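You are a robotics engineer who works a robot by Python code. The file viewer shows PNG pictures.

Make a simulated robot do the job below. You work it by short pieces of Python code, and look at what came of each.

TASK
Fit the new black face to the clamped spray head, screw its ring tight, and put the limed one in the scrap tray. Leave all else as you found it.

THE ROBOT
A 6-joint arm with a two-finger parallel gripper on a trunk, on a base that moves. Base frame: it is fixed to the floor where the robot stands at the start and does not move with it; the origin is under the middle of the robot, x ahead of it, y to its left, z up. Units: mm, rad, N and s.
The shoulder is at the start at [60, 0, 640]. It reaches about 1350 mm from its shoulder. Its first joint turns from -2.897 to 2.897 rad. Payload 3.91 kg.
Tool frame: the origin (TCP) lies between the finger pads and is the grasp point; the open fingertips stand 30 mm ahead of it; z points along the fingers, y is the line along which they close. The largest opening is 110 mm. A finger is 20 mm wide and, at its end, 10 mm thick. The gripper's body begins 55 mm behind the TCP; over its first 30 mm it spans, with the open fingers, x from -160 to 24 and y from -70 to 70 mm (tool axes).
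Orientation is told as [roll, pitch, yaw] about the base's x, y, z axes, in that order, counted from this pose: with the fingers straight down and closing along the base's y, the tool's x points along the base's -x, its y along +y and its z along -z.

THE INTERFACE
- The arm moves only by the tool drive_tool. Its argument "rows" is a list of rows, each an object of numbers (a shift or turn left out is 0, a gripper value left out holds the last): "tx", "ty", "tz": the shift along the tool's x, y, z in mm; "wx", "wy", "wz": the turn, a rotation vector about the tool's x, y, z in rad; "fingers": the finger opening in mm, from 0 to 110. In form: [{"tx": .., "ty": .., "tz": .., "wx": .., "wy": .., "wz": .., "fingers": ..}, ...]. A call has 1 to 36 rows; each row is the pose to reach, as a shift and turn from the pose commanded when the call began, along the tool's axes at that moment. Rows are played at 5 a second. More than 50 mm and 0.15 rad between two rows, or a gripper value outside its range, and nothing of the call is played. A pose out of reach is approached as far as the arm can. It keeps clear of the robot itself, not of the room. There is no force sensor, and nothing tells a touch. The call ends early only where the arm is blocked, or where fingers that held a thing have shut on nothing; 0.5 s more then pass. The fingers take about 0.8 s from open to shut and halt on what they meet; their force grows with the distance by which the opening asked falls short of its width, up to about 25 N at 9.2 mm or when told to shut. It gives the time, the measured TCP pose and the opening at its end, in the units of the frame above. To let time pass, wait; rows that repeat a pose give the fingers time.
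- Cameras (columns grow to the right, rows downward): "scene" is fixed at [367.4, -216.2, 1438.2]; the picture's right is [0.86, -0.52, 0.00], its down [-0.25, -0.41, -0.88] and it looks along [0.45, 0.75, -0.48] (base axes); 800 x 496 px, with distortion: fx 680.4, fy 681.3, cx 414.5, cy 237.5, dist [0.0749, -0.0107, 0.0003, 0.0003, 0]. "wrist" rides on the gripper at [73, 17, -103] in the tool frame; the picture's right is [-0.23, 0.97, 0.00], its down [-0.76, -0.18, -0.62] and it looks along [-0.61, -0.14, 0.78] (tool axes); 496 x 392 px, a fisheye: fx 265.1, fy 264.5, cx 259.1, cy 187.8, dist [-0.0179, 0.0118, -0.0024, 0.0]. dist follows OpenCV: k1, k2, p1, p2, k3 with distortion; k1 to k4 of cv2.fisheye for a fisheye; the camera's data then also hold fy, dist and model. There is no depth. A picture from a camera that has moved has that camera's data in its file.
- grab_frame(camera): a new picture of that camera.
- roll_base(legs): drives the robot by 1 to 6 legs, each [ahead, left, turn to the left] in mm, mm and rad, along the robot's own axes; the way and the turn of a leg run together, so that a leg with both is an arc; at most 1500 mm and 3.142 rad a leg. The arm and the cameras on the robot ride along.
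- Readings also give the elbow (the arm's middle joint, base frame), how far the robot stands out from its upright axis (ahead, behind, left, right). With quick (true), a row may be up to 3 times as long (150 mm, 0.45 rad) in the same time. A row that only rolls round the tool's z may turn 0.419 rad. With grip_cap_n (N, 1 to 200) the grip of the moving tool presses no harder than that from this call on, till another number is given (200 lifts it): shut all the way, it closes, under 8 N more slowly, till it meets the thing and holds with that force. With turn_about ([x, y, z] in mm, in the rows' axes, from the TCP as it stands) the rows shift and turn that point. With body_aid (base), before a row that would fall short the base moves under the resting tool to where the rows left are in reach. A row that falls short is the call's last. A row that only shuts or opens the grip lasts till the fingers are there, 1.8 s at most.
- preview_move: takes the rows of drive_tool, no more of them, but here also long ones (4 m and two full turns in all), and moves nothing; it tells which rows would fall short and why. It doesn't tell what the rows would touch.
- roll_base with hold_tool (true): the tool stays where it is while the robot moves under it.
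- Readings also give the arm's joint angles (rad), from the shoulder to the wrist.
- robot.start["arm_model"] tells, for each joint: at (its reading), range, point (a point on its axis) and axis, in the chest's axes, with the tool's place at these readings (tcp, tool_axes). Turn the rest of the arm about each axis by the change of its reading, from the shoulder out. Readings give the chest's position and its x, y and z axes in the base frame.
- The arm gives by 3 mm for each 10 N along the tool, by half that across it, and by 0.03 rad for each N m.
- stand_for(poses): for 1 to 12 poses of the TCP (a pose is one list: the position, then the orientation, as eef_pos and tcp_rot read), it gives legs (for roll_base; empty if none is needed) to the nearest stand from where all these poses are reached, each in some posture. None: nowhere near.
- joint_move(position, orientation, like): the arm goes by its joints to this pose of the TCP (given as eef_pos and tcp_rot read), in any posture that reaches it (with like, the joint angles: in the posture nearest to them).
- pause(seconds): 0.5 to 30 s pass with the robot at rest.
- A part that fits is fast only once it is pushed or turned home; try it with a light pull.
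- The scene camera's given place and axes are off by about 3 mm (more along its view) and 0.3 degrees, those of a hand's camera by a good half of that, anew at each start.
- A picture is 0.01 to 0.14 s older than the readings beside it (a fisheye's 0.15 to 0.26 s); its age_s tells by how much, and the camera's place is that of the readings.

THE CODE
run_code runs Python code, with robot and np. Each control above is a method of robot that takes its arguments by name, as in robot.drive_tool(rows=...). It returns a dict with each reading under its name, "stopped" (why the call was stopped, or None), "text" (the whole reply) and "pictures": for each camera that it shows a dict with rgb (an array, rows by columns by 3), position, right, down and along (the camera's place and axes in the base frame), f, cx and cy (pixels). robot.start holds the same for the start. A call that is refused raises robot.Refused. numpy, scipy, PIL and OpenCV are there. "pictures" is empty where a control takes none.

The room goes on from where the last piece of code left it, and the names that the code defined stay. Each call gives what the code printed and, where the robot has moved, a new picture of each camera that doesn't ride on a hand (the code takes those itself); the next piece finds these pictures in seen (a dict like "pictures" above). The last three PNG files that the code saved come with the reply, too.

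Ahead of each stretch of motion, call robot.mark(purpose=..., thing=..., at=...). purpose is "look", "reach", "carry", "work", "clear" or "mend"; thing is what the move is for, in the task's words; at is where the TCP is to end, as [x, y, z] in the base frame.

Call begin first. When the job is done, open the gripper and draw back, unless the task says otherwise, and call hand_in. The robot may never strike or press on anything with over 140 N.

Request:
begin()

```text
The code runs in /workdir/runs/start0.
clock: 0.0
eef_pos: [532.7, 340.1, 1147.5]
tcp_rot: [-0.002, 0.002, -0.001]
grip_width: 109.8
joint angles: [-0.625, -0.005, 0.0, 1.436, -0.002, 1.709, 0.625]
elbow: [96.9, 26.5, 1234.3]
robot x, y, heading: [0.7, 1.7, -0.0]
stands out: [694.0, 305.0, 410.0, 305.0]
chest position: [62.5, 1.1, 638.9]
chest axes: [[1.0, 0.0, -0.0026], [0.0, 1.0, -0.0012], [0.0026, 0.0012, 1.0]]
at 0 s; pictures: scene
```

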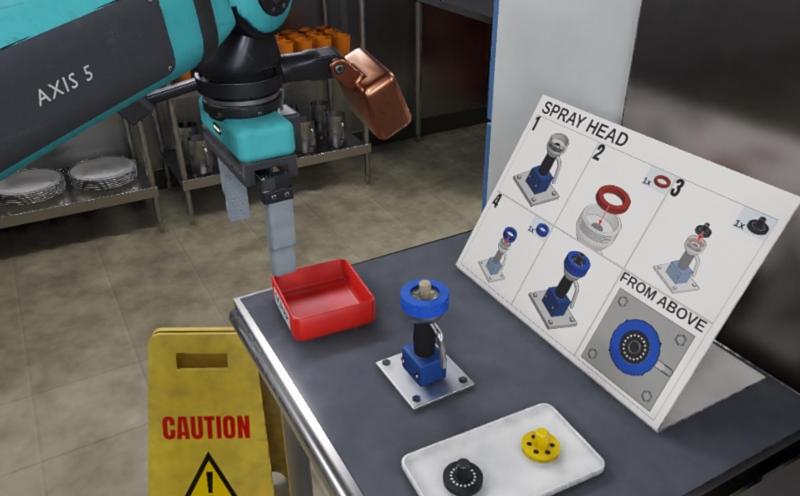

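```python
from PIL import Image
import cv2
print({k:v for k,v in robot.start.items() if k not in('pictures',)})
s=robot.grab_frame(camera='scene'); w=robot.grab_frame(camera='wrist')
S=s['pictures']['scene']; W=w['pictures']['wrist']
print({k:v for k,v in S.items() if k!='rgb'});print({k:v for k,v in W.items() if k!='rgb'})
def crop(p,box,z,name):
    im=Image.fromarray(p['rgb']).crop(box); im=im.resize((int(im.width*z),int(im.height*z)),Image.LANCZOS); im.save(name)
crop(S,(440,80,800,440),3.5,'a.png');crop(S,(250,240,630,496),3.5,'b.png');crop(W,(0,0,496,392),2,'c.png')
```

```text
{'stopped': None, 'text': 'clock: 0.0\neef_pos: [532.7, 340.1, 1147.5]\ntcp_rot: [-0.002, 0.002, -0.001]\ngrip_width: 109.8\njoint angles: [-0.625, -0.005, 0.0, 1.436, -0.002, 1.709, 0.625]\nelbow: [96.9, 26.5, 1234.3]\nrobot x, y, heading: [0.7, 1.7, -0.0]\nstands out: [694.0, 305.0, 410.0, 305.0]\nchest position: [62.5, 1.1, 638.9]\nchest axes: [[1.0, 0.0, -0.0026], [0.0, 1.0, -0.0012], [0.0026, 0.0012, 1.0]]', 'clock': 0.0, 'eef_pos': [532.7, 340.1, 1147.5], 'tcp_rot': [-0.002, 0.002, -0.001], 'grip_width': 109.8, 'joint angles': [-0.625, -0.005, 0.0, 1.436, -0.002, 1.709, 0.625], 'elbow': [96.9, 26.5, 1234.3], 'robot x, y, heading': [0.7, 1.7, -0.0], 'stands out': [694.0, 305.0, 410.0, 305.0], 'chest position': [62.5, 1.1, 638.9], 'chest axes': [[1.0, 0.0, -0.0026], [0.0, 1.0, -0.0012], [0.0026, 0.0012, 1.0]], 'arm_model': {'at': [-0.62483, -0.00541, 0.0, 1.43623, -0.00087, 1.70955, 0.62483], 'range': [[-2.86234, 2.86234], [-1.46608, 2.05949], [0.0, 0.0], [0.03491, 2.56563], [-2.86234, 2.86234], [-2.00713, 2.00713], [-3.00197, 3.00197]], 'point': [[-1.3, -0.6, -149.3], [-1.7, -0.8, 0.7], [-2.9, -1.5, 178.5], [31.7, 23.7, 593.8], [166.9, 121.3, 664.5], [465.6, 336.8, 717.5], [465.9, 336.9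, 647.5]], 'axis': [[0.0026, 0.0012, -1.0], [-0.585, 0.811, -0.0006], [0.0, 0.0, 0.0], [-0.585, 0.811, -0.0006], [0.8027, 0.5791, 0.1423], [-0.5849, 0.8111, -0.0014], [0.0041, 0.0012, -1.0]], 'slides': [False, False, False, False, False, False, False], 'tcp': [466.5, 337.0, 512.5], 'tool_axes': [[-1.0, 0.0, -0.0041], [0.0, 1.0, 0.0012], [0.0041, 0.0012, -1.0]]}}
{'position': array([ 367.4, -216.2, 1438.2]), 'right': array([ 0.8554, -0.518 ,  0.    ]), 'down': array([-0.2506, -0.4138, -0.8752]), 'along': array([ 0.4533,  0.7487, -0.4837]), 'f': 680.4, 'cx': 414.5, 'cy': 237.5, 'fy': 681.3, 'dist': array([ 0.0749, -0.0107,  0.0003,  0.0003,  0.    ]), 'model': 'radial', 'age_s': 0.022}
{'position': array([ 459.2,  357. , 1249.5]), 'right': array([ 0.2279,  0.9736, -0.001 ]), 'down': array([ 0.7615, -0.1777,  0.6232]), 'along': array([ 0.6067, -0.1428, -0.782 ]), 'f': 265.1, 'cx': 259.1, 'cy': 187.8, 'fy': 264.5, 'dist': array([-0.0179,  0.0118, -0.0024,  0.    ]), 'model': 'fisheye', 'age_s': 0.189}
at 0 s; pictures: a.png, b.png, c.png
```

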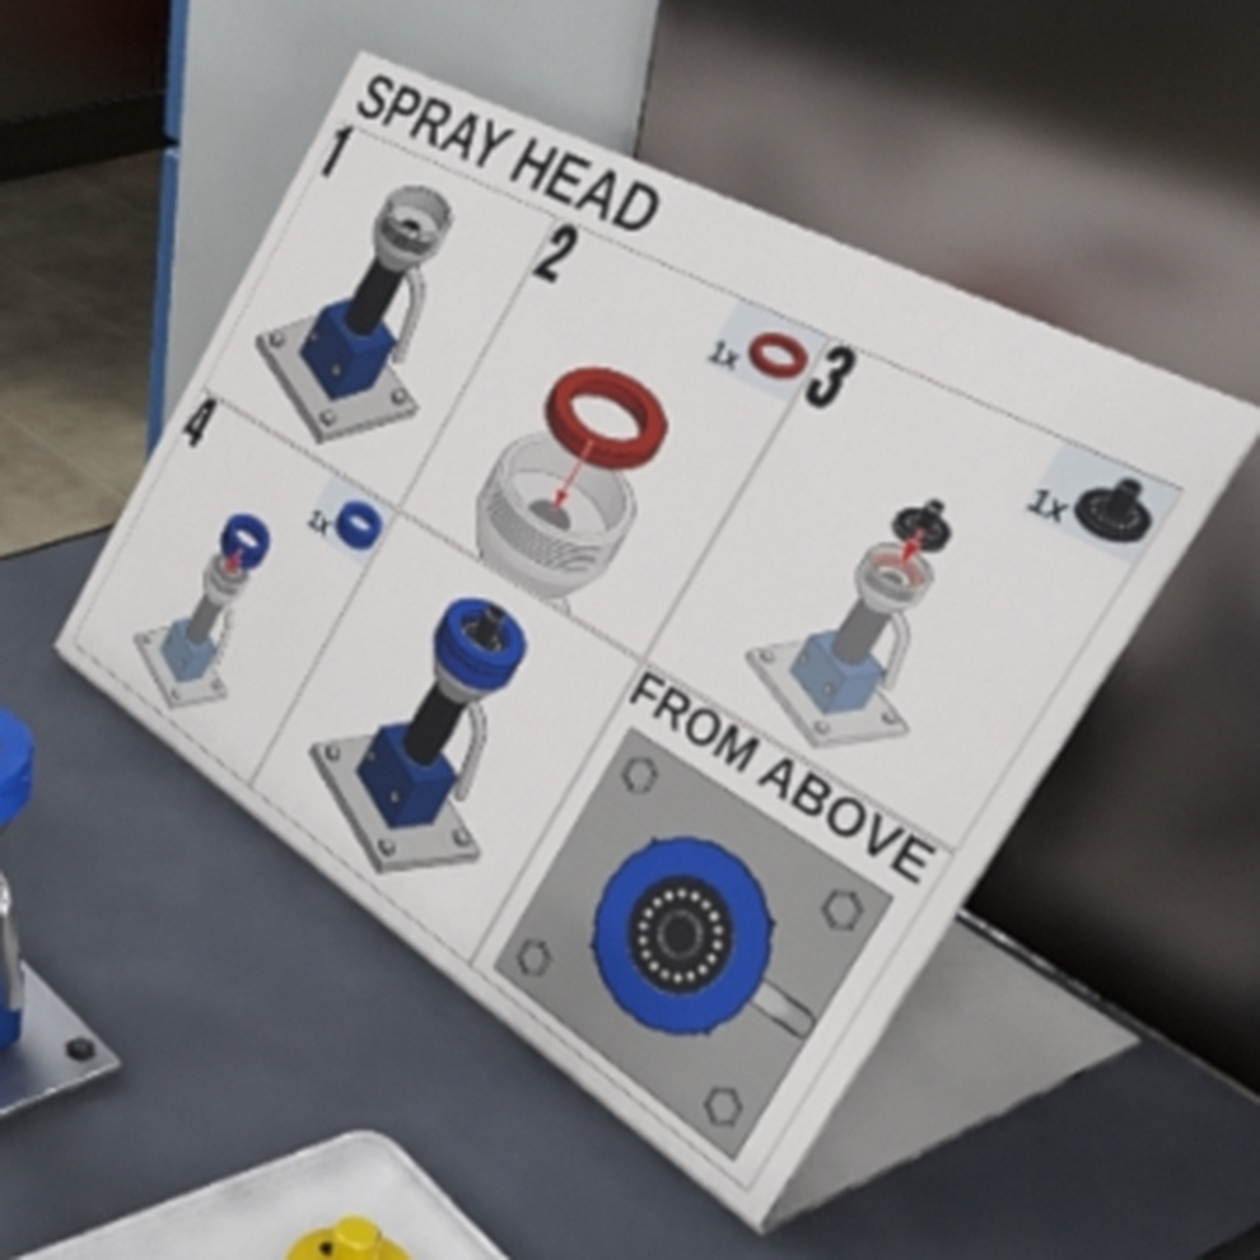

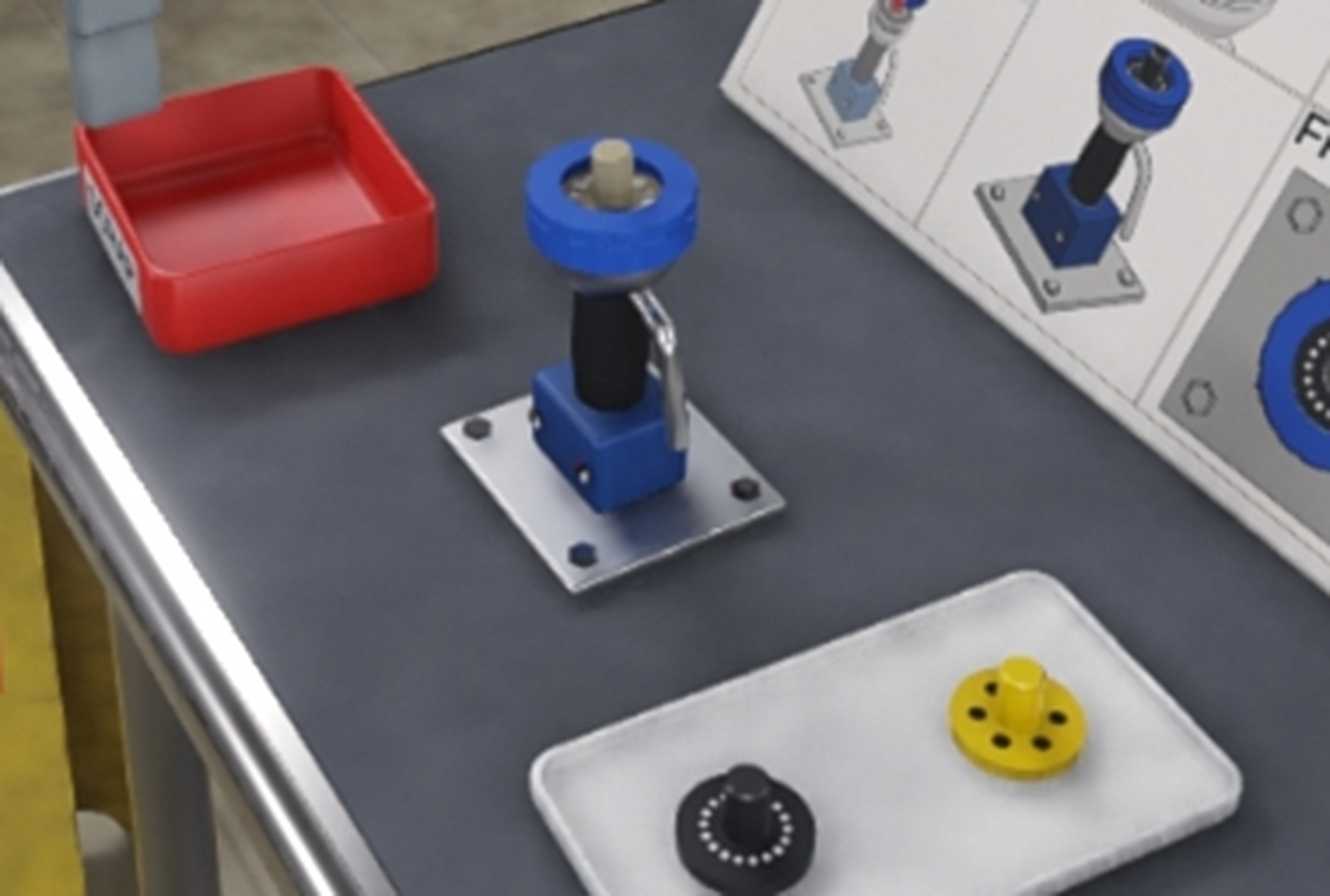

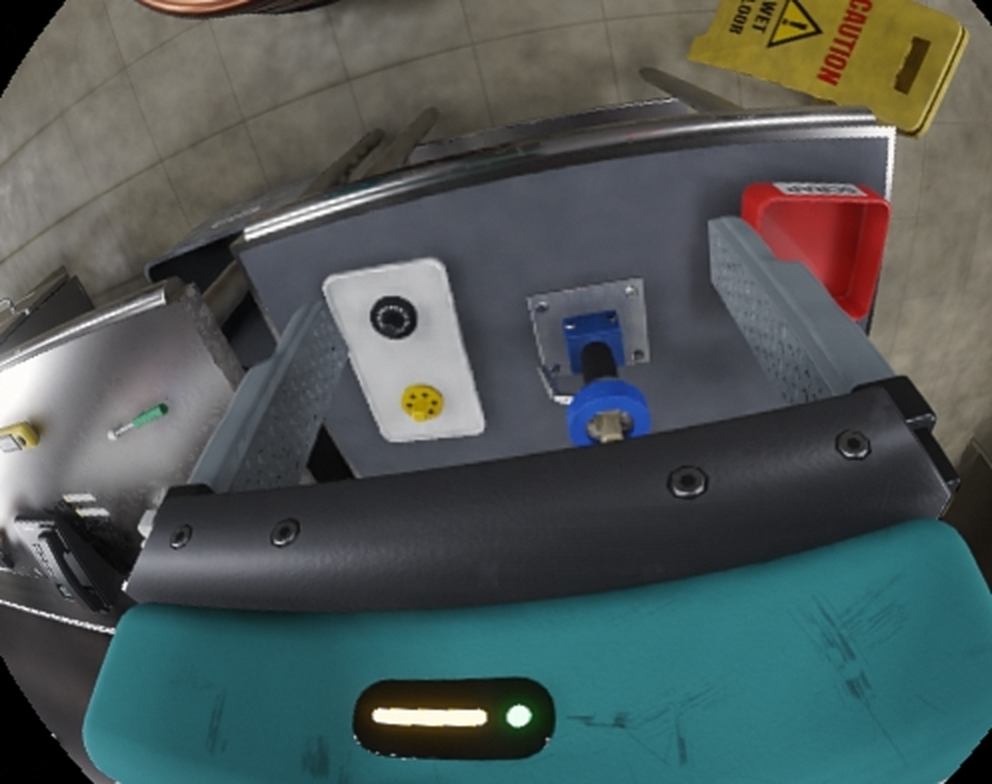

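```python
from scipy.spatial.transform import Rotation as Rot
from scipy.optimize import least_squares
def Kof(p): return np.array([[p['f'],0,p['cx']],[0,p['fy'],p['cy']],[0,0,1.]])
def Rof(p):
    R=np.array([p['right'],p['down'],p['along']],float).T
    u,_,vt=np.linalg.svd(R); return u@vt
def ray(p,uv):
    a=np.array(uv,float).reshape(-1,1,2)
    if p['model']=='fisheye': n=cv2.fisheye.undistortPoints(a,Kof(p),np.array(p['dist'],float))
    else: n=cv2.undistortPoints(a,Kof(p),np.array(p['dist'],float))
    n=n.reshape(-1,2); d=np.c_[n,np.ones(len(n))]@Rof(p).T
    d/=np.linalg.norm(d,axis=1)[:,None]
    return d[0] if np.ndim(uv)==1 else d
def proj(p,X):
    X=np.array(X,float); c=((X.reshape(-1,3)-p['position'])@Rof(p)).reshape(-1,1,3)
    if p['model']=='fisheye': u,_=cv2.fisheye.projectPoints(c,np.zeros(3),np.zeros(3),Kof(p),np.array(p['dist'],float))
    else: u,_=cv2.projectPoints(c,np.zeros(3),np.zeros(3),Kof(p),np.array(p['dist'],float))
    u=u.reshape(-1,2); return u[0] if X.ndim==1 else u
def tri(obs):
    A=np.zeros((3,3));b=np.zeros(3)
    for p,uv in obs:
        d=ray(p,uv);M=np.eye(3)-np.outer(d,d);A+=M;b+=M@p['position']
    X=np.linalg.solve(A,b)
    return X.round(1),[np.round(proj(p,X)-uv,1) for p,uv in obs]
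def onz(p,uv,z):
    d=ray(p,uv); return p['position']+d*(z-p['position'][2])/d[2]
from PIL import ImageDraw
def gcrop(p,box,z,name,pts=None,step=10):
    im=Image.fromarray(p['rgb']).crop(box); im=im.resize((int(im.width*z),int(im.height*z)),Image.BICUBIC)
    d=ImageDraw.Draw(im)
    for u in range((box[0]//step+1)*step,box[2],step):
        x=(u-box[0]+.5)*z; d.line([(x,0),(x,8)],fill=(255,255,0)); d.text((x+2,8),str(u),fill=(255,255,0))
    for v in range((box[1]//step+1)*step,box[3],step):
        y=(v-box[1]+.5)*z; d.line([(0,y),(8,y)],fill=(255,255,0)); d.text((10,y-5),str(v),fill=(255,255,0))
    if pts is not None:
        for u,v in pts:
            x=(u-box[0]+.5)*z;y=(v-box[1]+.5)*z; d.ellipse([x-1.2,y-1.2,x+1.2,y+1.2],fill=(0,255,0))
    im.save(name)
S0,W0=S,W
gcrop(S,(365,265,485,415),8,'a.png');gcrop(W,(250,130,340,230),10,'b.png');gcrop(W,(150,120,260,230),9,'c.png')
```

```text
at 0 s; pictures: a.png, b.png, c.png
```

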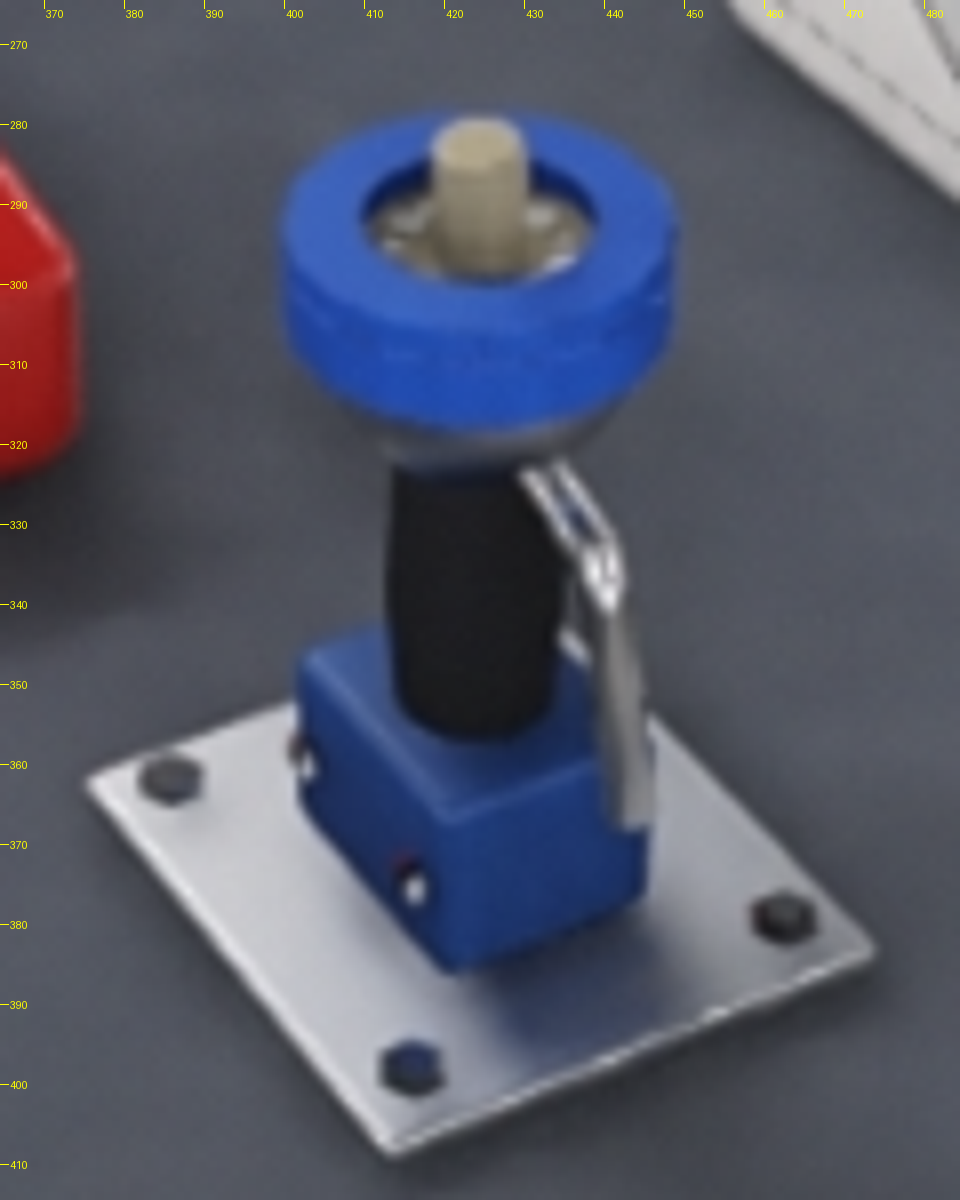

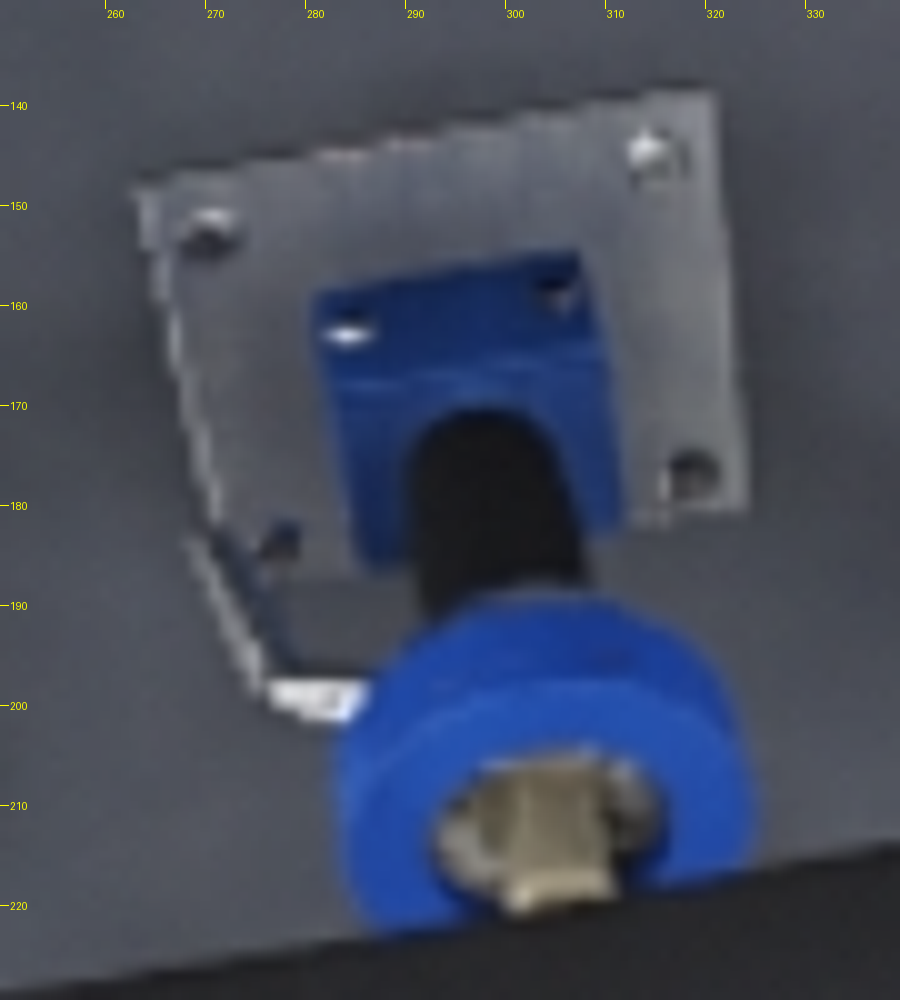

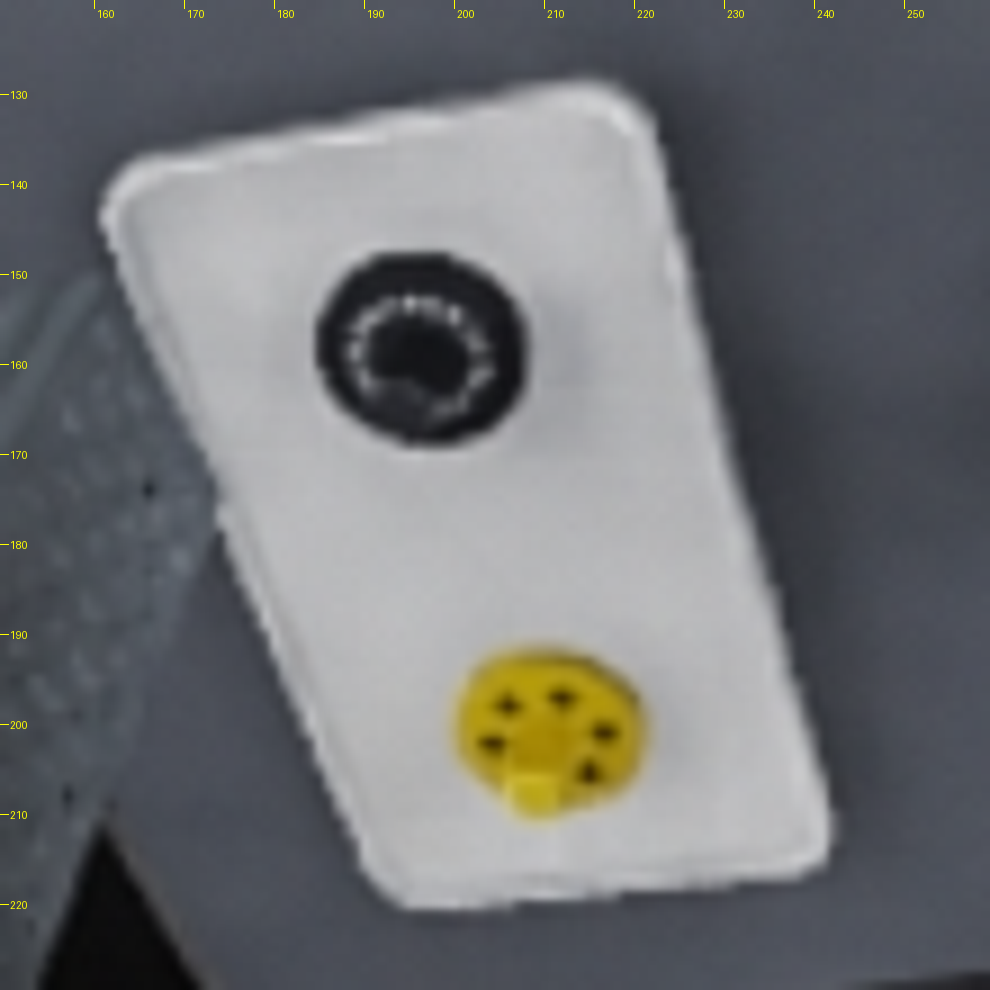

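```python
prs={'bolt -x+y':((385.8,361.6),(315,145.3)),'bolt -x-y':((416,397.2),(270.4,153.2)),'bolt +x-y':((462.6,378.5),(277.4,184.3)),
'corner -x+y':((375,361.8),(321,138.5)),'corner -x-y':((413.3,408.5),(263,148)),
'ringtop':((424.5,292),(304.6,212.5)),'yellowtop':((541.5,431),(208.6,208)),'blacktop':((463.5,463),(194,164.5))}
for k,(a,b) in prs.items(): print(k,tri([(S,a),(W,b)]))
gcrop(S,(430,415,570,496),8,'a.png');gcrop(S,(260,245,390,350),8,'b.png');gcrop(W,(350,70,460,180),8,'c.png')
```

```text
bolt -x+y (array([693.1, 399.2, 867.2]), [array([-2.3,  2.2]), array([0.5, 2.3])])
bolt -x-y (array([692.4, 322.5, 866.8]), [array([-2.3,  2.3]), array([0.5, 2.2])])
bolt +x-y (array([760.9, 321.5, 866. ]), [array([-1.8,  2.3]), array([0.5, 1.9])])
corner -x+y (array([684. , 411.3, 862.8]), [array([-2. ,  1.8]), array([0.4, 2. ])])
corner -x-y (array([682.2, 312. , 862.2]), [array([-2.4,  2.3]), array([0.5, 2.2])])
ringtop (array([728.5, 361. , 983.8]), [array([-1.7,  2.7]), array([0.7, 2.6])])
yellowtop (array([770.6, 186.1, 887.8]), [array([-2.1,  2.7]), array([0.5, 1.9])])
blacktop (array([672.4, 194.9, 885.9]), [array([-2.8,  2.8]), array([0.5, 2.3])])
at 0 s; pictures: a.png, b.png, c.png
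```

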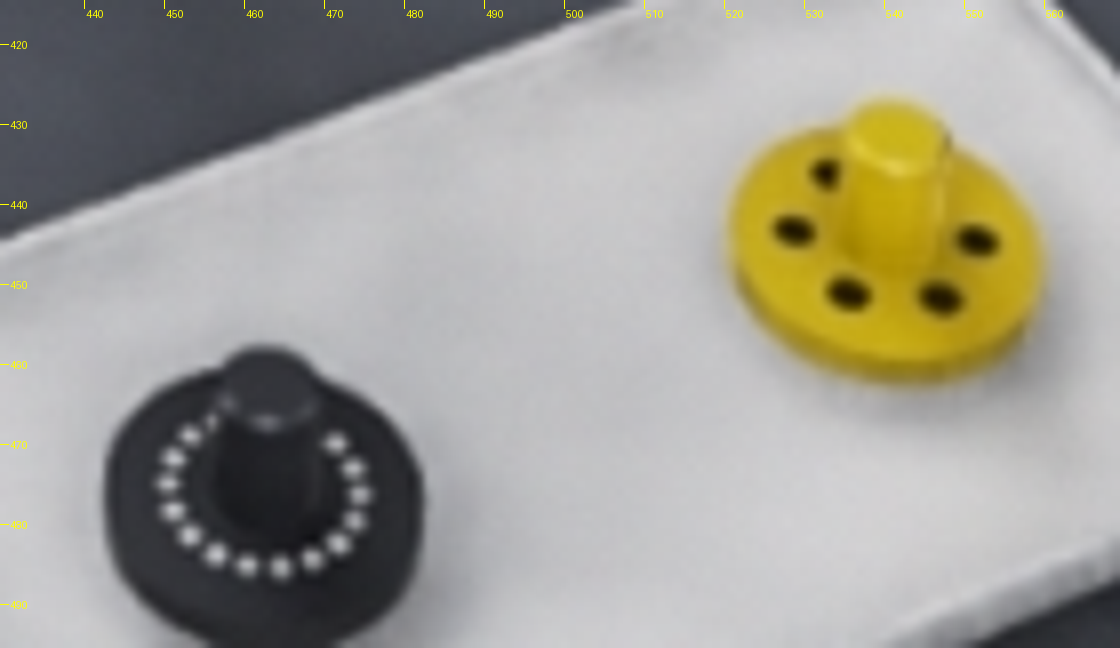

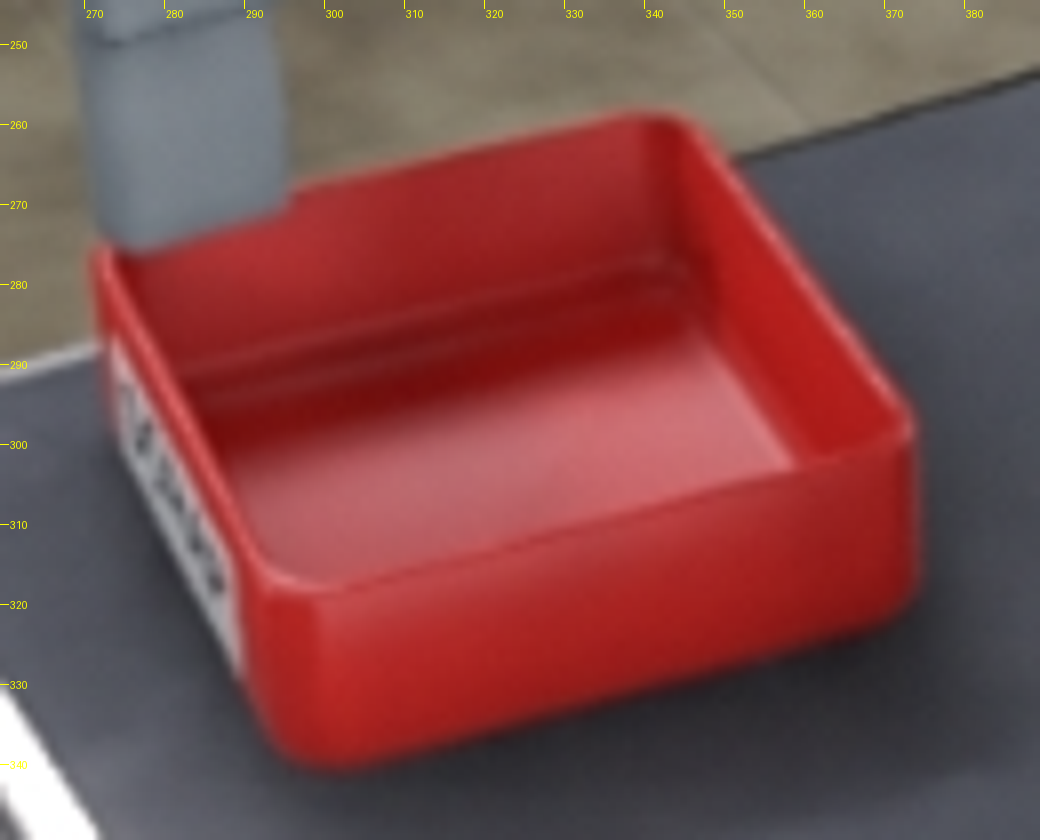

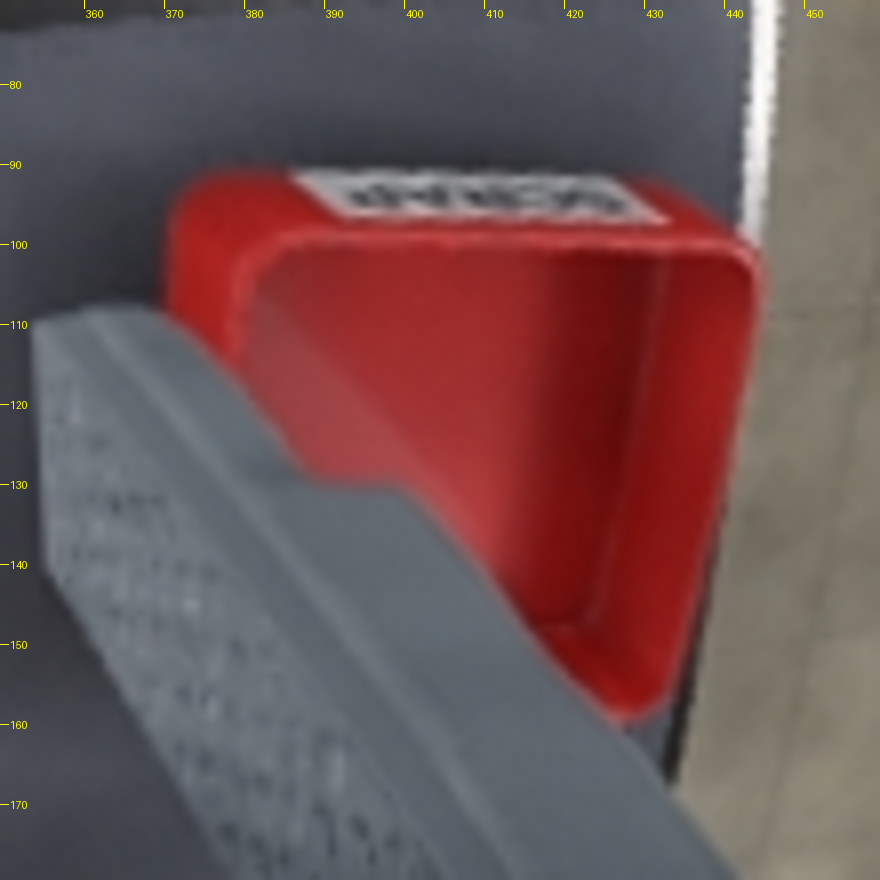

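```python
R0=np.diag([-1.,1,-1])
def Rtool(rpy): return Rot.from_euler('xyz',rpy).as_matrix()@R0
def pose(r): return np.array(r['eef_pos'],float),Rtool(r['tcp_rot'])
P,R=pose(s)
pts=np.array([[x,y,z] for x in(-10,10) for y in(-65,-55,55,65) for z in (30,0)])
X=P+pts@R.T
gcrop(S,(190,130,320,290),7,'a.png',proj(S,X));gcrop(W,(330,90,440,200),8,'b.png',proj(W,X));gcrop(W,(100,130,210,240),8,'c.png',proj(W,X))
for uv in[(456,265),(657,432),(765,378),(234,299),(362,495),(298,341),(374,321)]: print(uv,onz(S,uv,860).round())
a=onz(S,(456,265),860);b=onz(S,(657,432),860);e=(a-b)/np.linalg.norm(a-b)
d=ray(S,(543,94));t=((a-S['position'])@e)/(d@e);print('board top',S['position']+t*d)
print((W['position']-P)@R, Rof(W).T@R)
```

```text
Traceback (most recent call last):
  File "code4", line 5, in <module>
    P,R=pose(s)
        ~~~~^^^
  File "code4", line 4, in pose
    def pose(r): return np.array(r['eef_pos'],float),Rtool(r['tcp_rot'])
                                 ~^^^^^^^^^^^
KeyError: 'eef_pos'
at 0 s; pictures: none, as the robot has not moved
```

```python
print(s.keys())
P,R=pose(robot.start)
pts=np.array([[x,y,z] for x in(-10,10) for y in(-65,-55,55,65) for z in (30,0)])
X=P+pts@R.T
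gcrop(S,(190,130,320,290),7,'a.png',proj(S,X));gcrop(W,(330,90,440,200),8,'b.png',proj(W,X));gcrop(W,(100,130,210,240),8,'c.png',proj(W,X))
for uv in[(456,265),(657,432),(765,378),(234,299),(362,495),(298,341),(374,321)]: print(uv,onz(S,uv,860).round())
a=onz(S,(456,265),860);b=onz(S,(657,432),860);e=(a-b)/np.linalg.norm(a-b)
d=ray(S,(543,94));t=((a-S['position'])@e)/(d@e);print('board top',S['position']+t*d)
print((W['position']-P)@R, Rof(W).T@R)
```

```text
dict_keys(['stopped', 'text', 'taken', 'pictures'])
(456, 265) [919. 564. 860.]
(657, 432) [909. 141. 860.]
(765, 378) [1098.  138.  860.]
(234, 299) [578. 656. 860.]
(362, 495) [577. 236. 860.]
(298, 341) [620. 510. 860.]
(374, 321) [731. 497. 860.]
board top [1068.46501652  560.28279513 1122.12278317]
[  73.72071608   16.62275252 -101.88621163] [[-0.2269734   0.9738999  -0.00143586]
 [-0.76049014 -0.17815756 -0.62443144]
 [-0.60838953 -0.14063737  0.7810783 ]]
at 0 s; pictures: a.png, b.png, c.png
```

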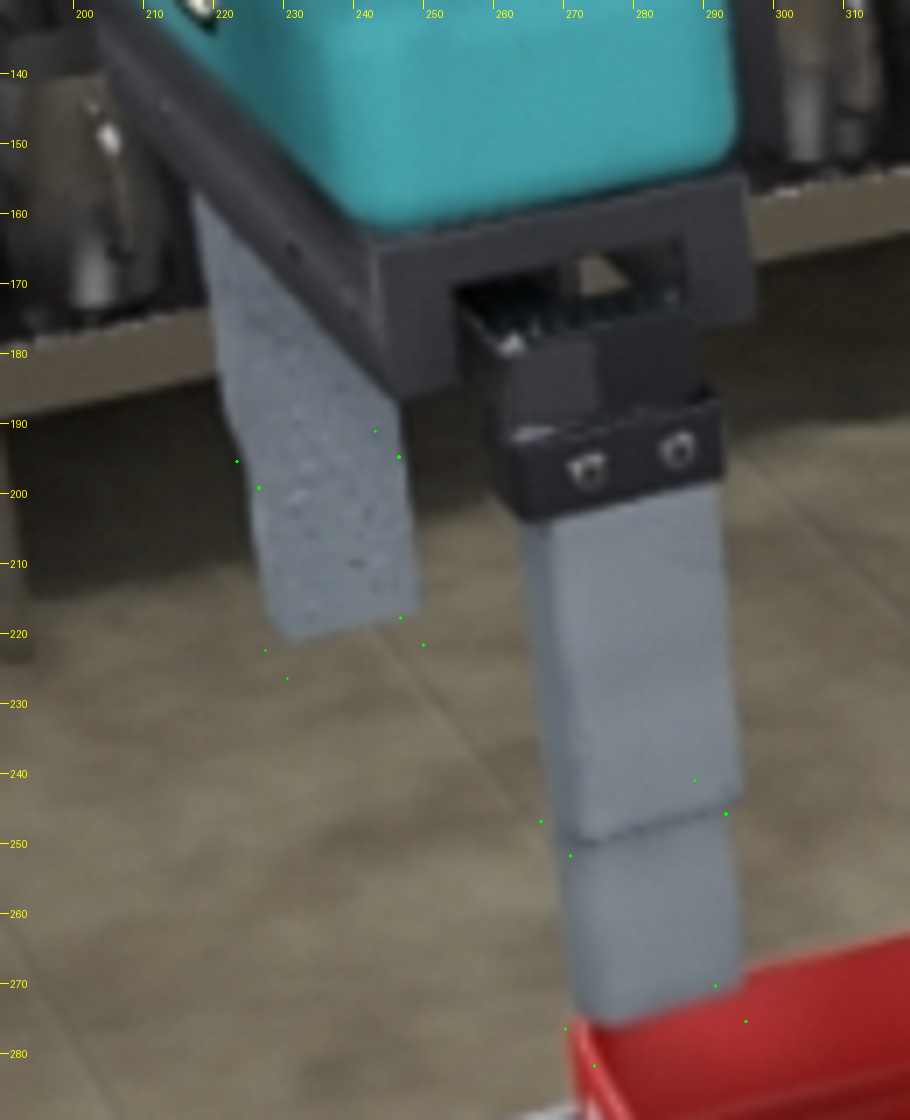

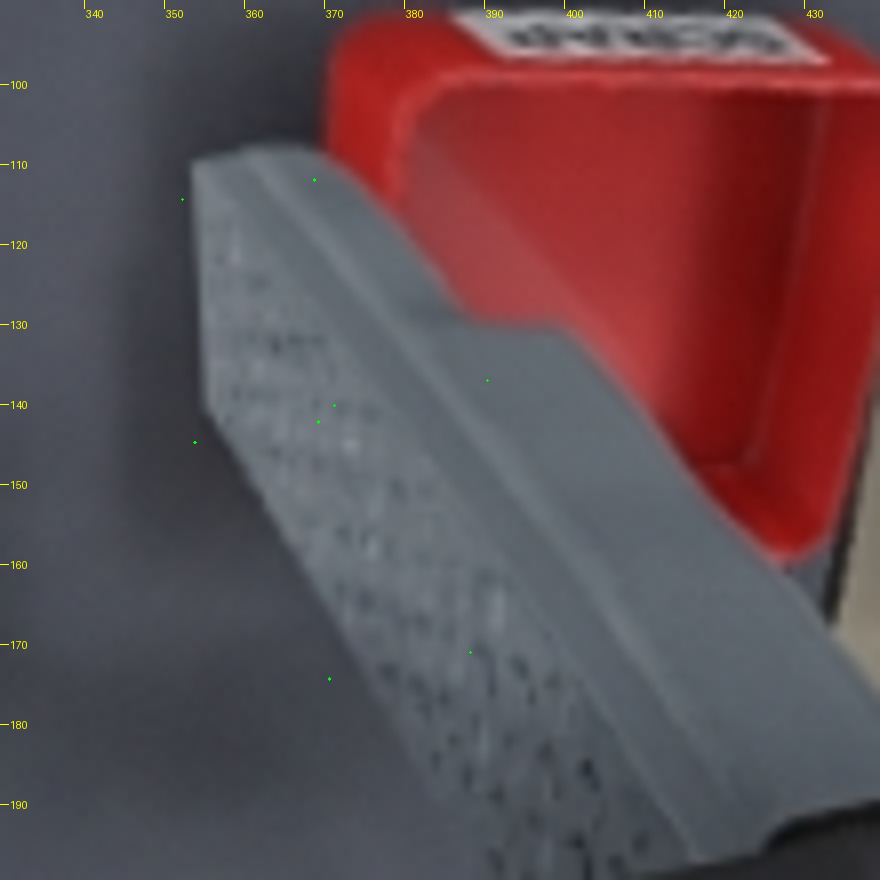

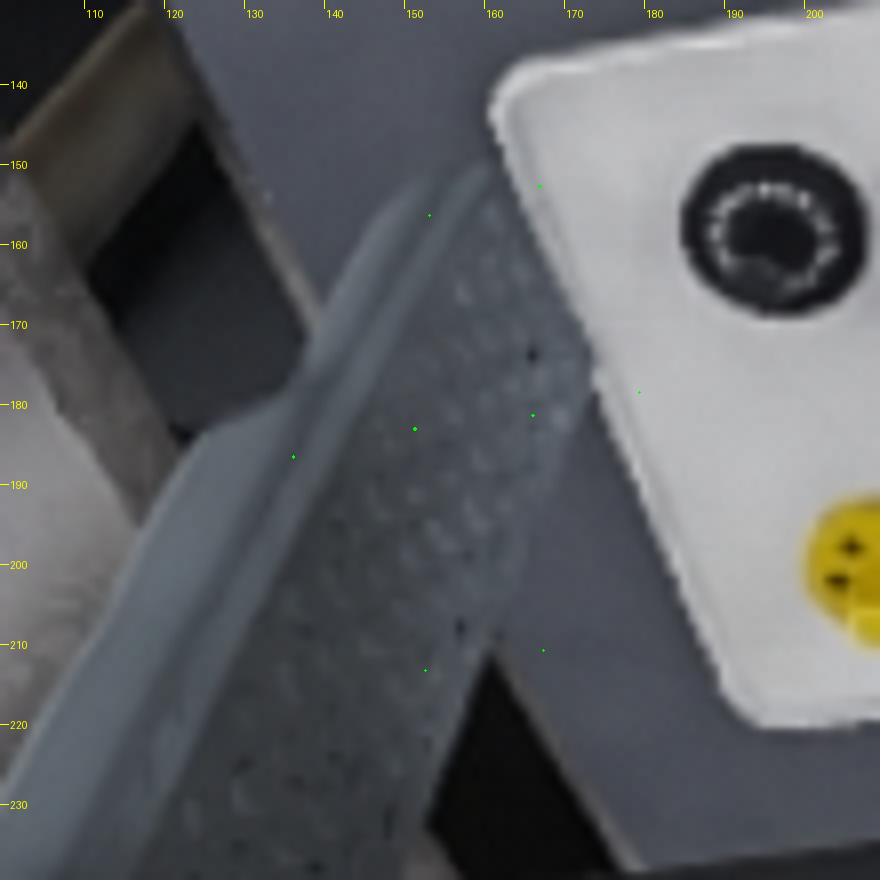

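```python
cmd={'p':np.array(robot.start['eef_pos'],float),'yaw':0.0,'f':110.0}
log=[]; views=[{'W':W0,'S':S0,'p':cmd['p'].copy(),'yaw':0.0,'r':robot.start}]
def Ry(y): return Rtool([0,0,y])
def mkrows(path):
    Rc=Ry(cmd['yaw']);rows=[]
    for p,y,f in path:
        t=(np.array(p,float)-cmd['p'])@Rc
        rows.append({'tx':float(t[0]),'ty':float(t[1]),'tz':float(t[2]),'wz':float(-(y-cmd['yaw'])),'fingers':float(f)})
    return rows
def play(path,**kw):
    global last
    r=robot.drive_tool(rows=mkrows(path),**kw)
    cmd['p']=np.array(path[-1][0],float);cmd['yaw']=path[-1][1];cmd['f']=path[-1][2]
    last=r; log.append((cmd['p'].copy(),cmd['yaw'],r))
    dy=(r['tcp_rot'][2]-cmd['yaw']+np.pi)%(2*np.pi)-np.pi
    print('t',r['clock'],'pos',r['eef_pos'],'err',np.round(np.array(r['eef_pos'])-cmd['p'],1),'rot',r['tcp_rot'],'dyaw',round(dy,3),'grip',r['grip_width'],'j7',r['joint angles'][-1],'stopped',r['stopped'])
    return r
def ease(n):
    s=np.arange(1,n+1)/n; return 0.5*s+0.5*(3*s**2-2*s**3)
def line(p=None,yaw=None,f=None,n=None,v=35,wv=0.115):
    p=cmd['p'] if p is None else np.array(p,float); yaw=cmd['yaw'] if yaw is None else yaw; f=cmd['f'] if f is None else f
    if n is None: n=int(max(1,np.ceil(np.linalg.norm(p-cmd['p'])/v),np.ceil(abs(yaw-cmd['yaw'])/wv)))
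    return [(cmd['p']+(p-cmd['p'])*s,cmd['yaw']+(yaw-cmd['yaw'])*s,cmd['f']+(f-cmd['f'])*s) for s in ease(n)]
def snap():
    global S,W
    S=robot.grab_frame(camera='scene')['pictures']['scene'];W=robot.grab_frame(camera='wrist')['pictures']['wrist']
    views.append({'W':W,'S':S,'p':cmd['p'].copy(),'yaw':cmd['yaw'],'r':last}); print('view',len(views)-1)
pv=robot.preview_move(rows=mkrows([((728,361,1075),-1.2,110),((728,361,1075),-2.35,110),((728,361,998),-2.35,80)]+[((728,361,998),y,80) for y in np.linspace(-2,3.35,10)]))
print(pv['text'])
```

```text
every row is in reach
at 0 s; pictures: scene
```

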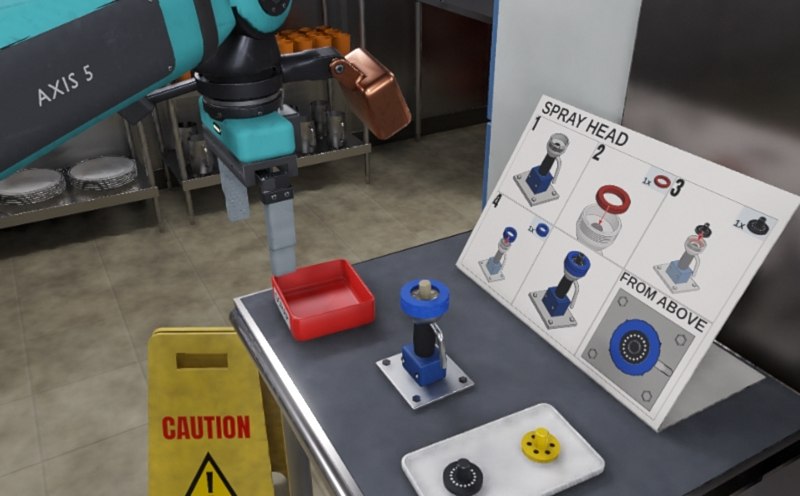

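```python
robot.mark(purpose='reach',thing='ring of the spray head',at=[728,361,998])
play(line((665,354,1112),-1.2));snap()
crop(W,(0,0,496,392),2,'a.png')
play(line((728,361,1060),-2.35));snap()
crop(W,(0,0,496,392),2,'b.png')
```

```text
t 3.5 pos [663.5, 352.1, 1111.2] err [-1.5 -1.9 -0.8] rot [0.0, -0.004, -1.201] dyaw -0.001 grip 109.8 j7 1.73 stopped None
view 1
t 6.0 pos [726.4, 359.3, 1063.0] err [-1.6 -1.7  3. ] rot [0.002, -0.001, -2.345] dyaw 0.005 grip 109.8 j7 2.843 stopped None
view 2
at 6 s; pictures: scene, a.png, b.png
```

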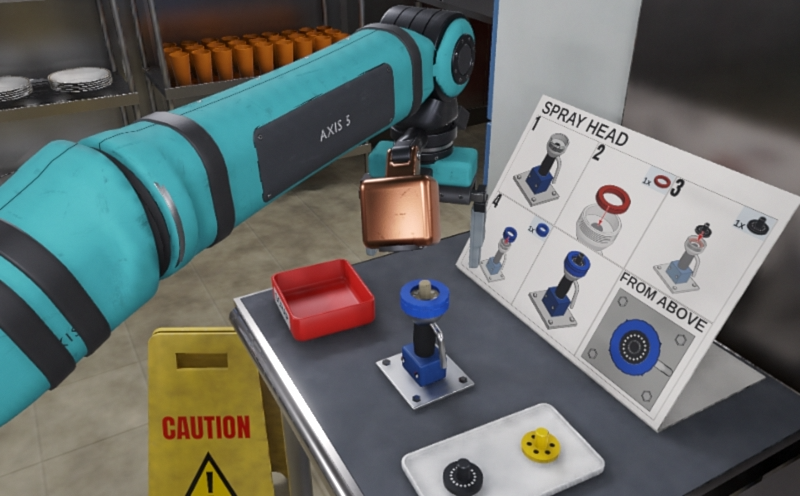

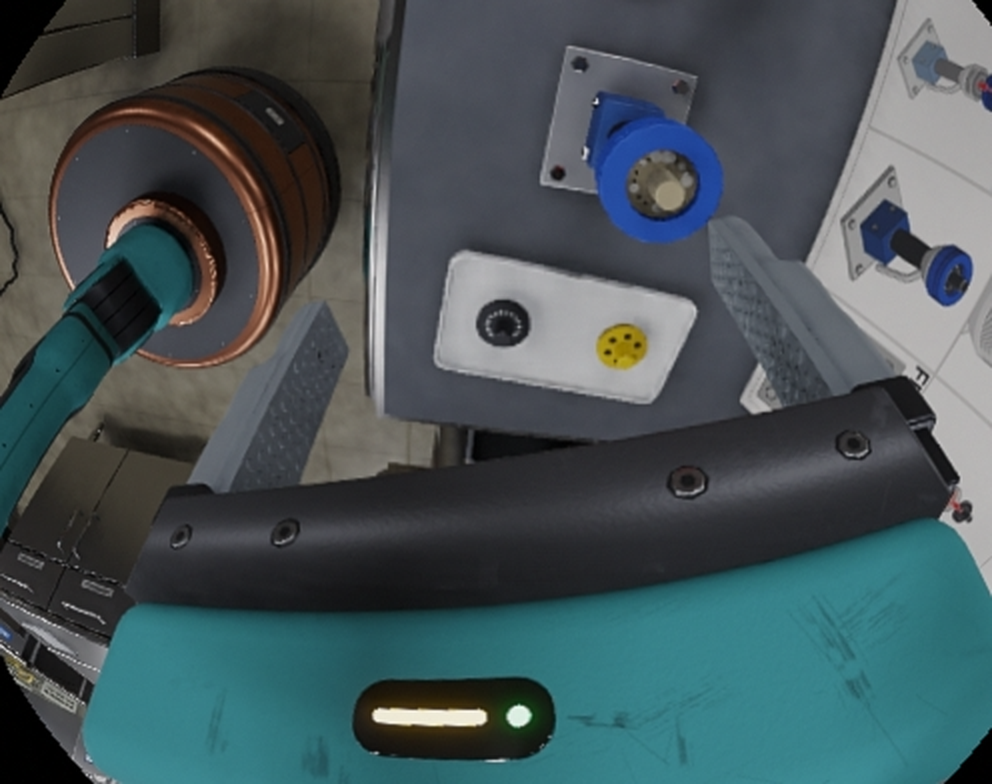

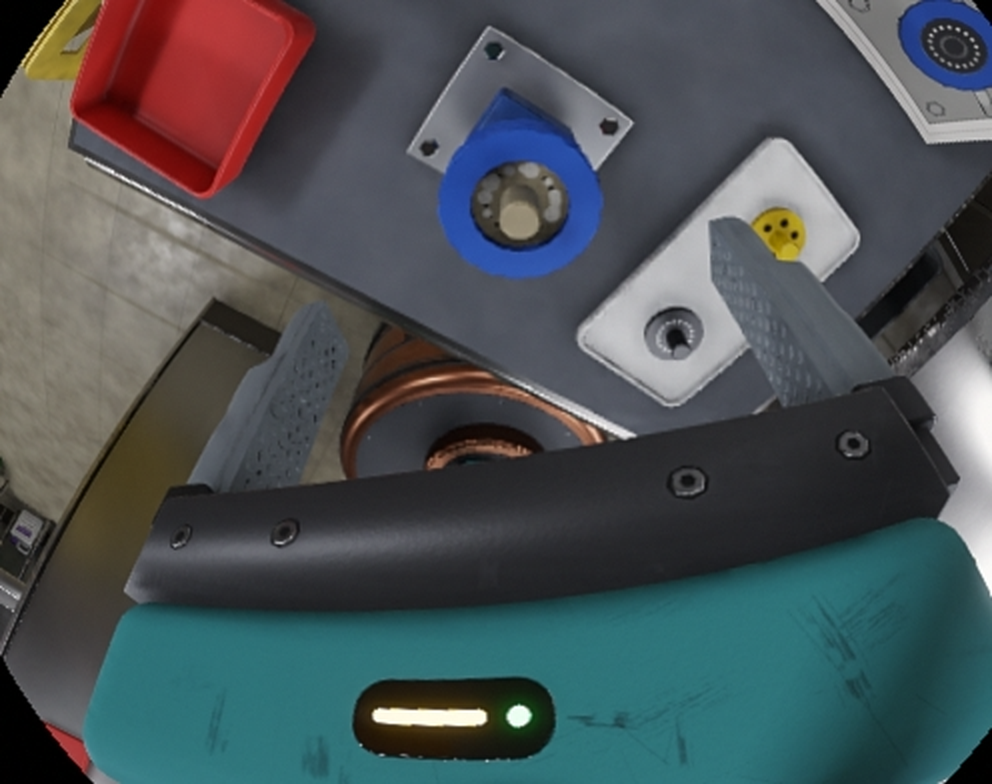

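```python
W1=views[1]['W'];W2=views[2]['W']
gcrop(W1,(260,15,370,130),9,'a.png');gcrop(W2,(195,5,325,145),8,'b.png');gcrop(W1,(140,120,360,210),6,'c.png')
for v in views:
    P,R=pose(v['r']);print(np.round((v['W']['position']-P)@R,2),np.round(Rot.from_matrix(R.T@Rof(v['W'])).as_rotvec(),4), v['r']['chest position'],v['r']['chest axes'],v['r']['robot x, y, heading'])
```

```text
[  73.72   16.62 -101.89] [-0.4807 -0.6031  1.7234] [62.5, 1.1, 638.9] [[1.0, 0.0, -0.0026], [0.0, 1.0, -0.0012], [0.0026, 0.0012, 1.0]] [0.7, 1.7, -0.0]
[  71.85   15.57 -103.29] [-0.4776 -0.6044  1.7208] [63.0, 1.2, 638.9] [[1.0, 0.0, -0.0034], [0.0, 1.0, -0.0014], [0.0034, 0.0014, 1.0]] [0.7, 1.7, -0.0]
[  72.84   16.15 -101.94] [-0.4813 -0.604   1.7261] [62.9, -0.5, 638.4] [[1.0, 0.0, -0.004], [0.0, 1.0, -0.0016], [0.004, 0.0016, 1.0]] [0.7, 1.7, -0.0]
at 6 s; pictures: a.png, b.png, c.png
```

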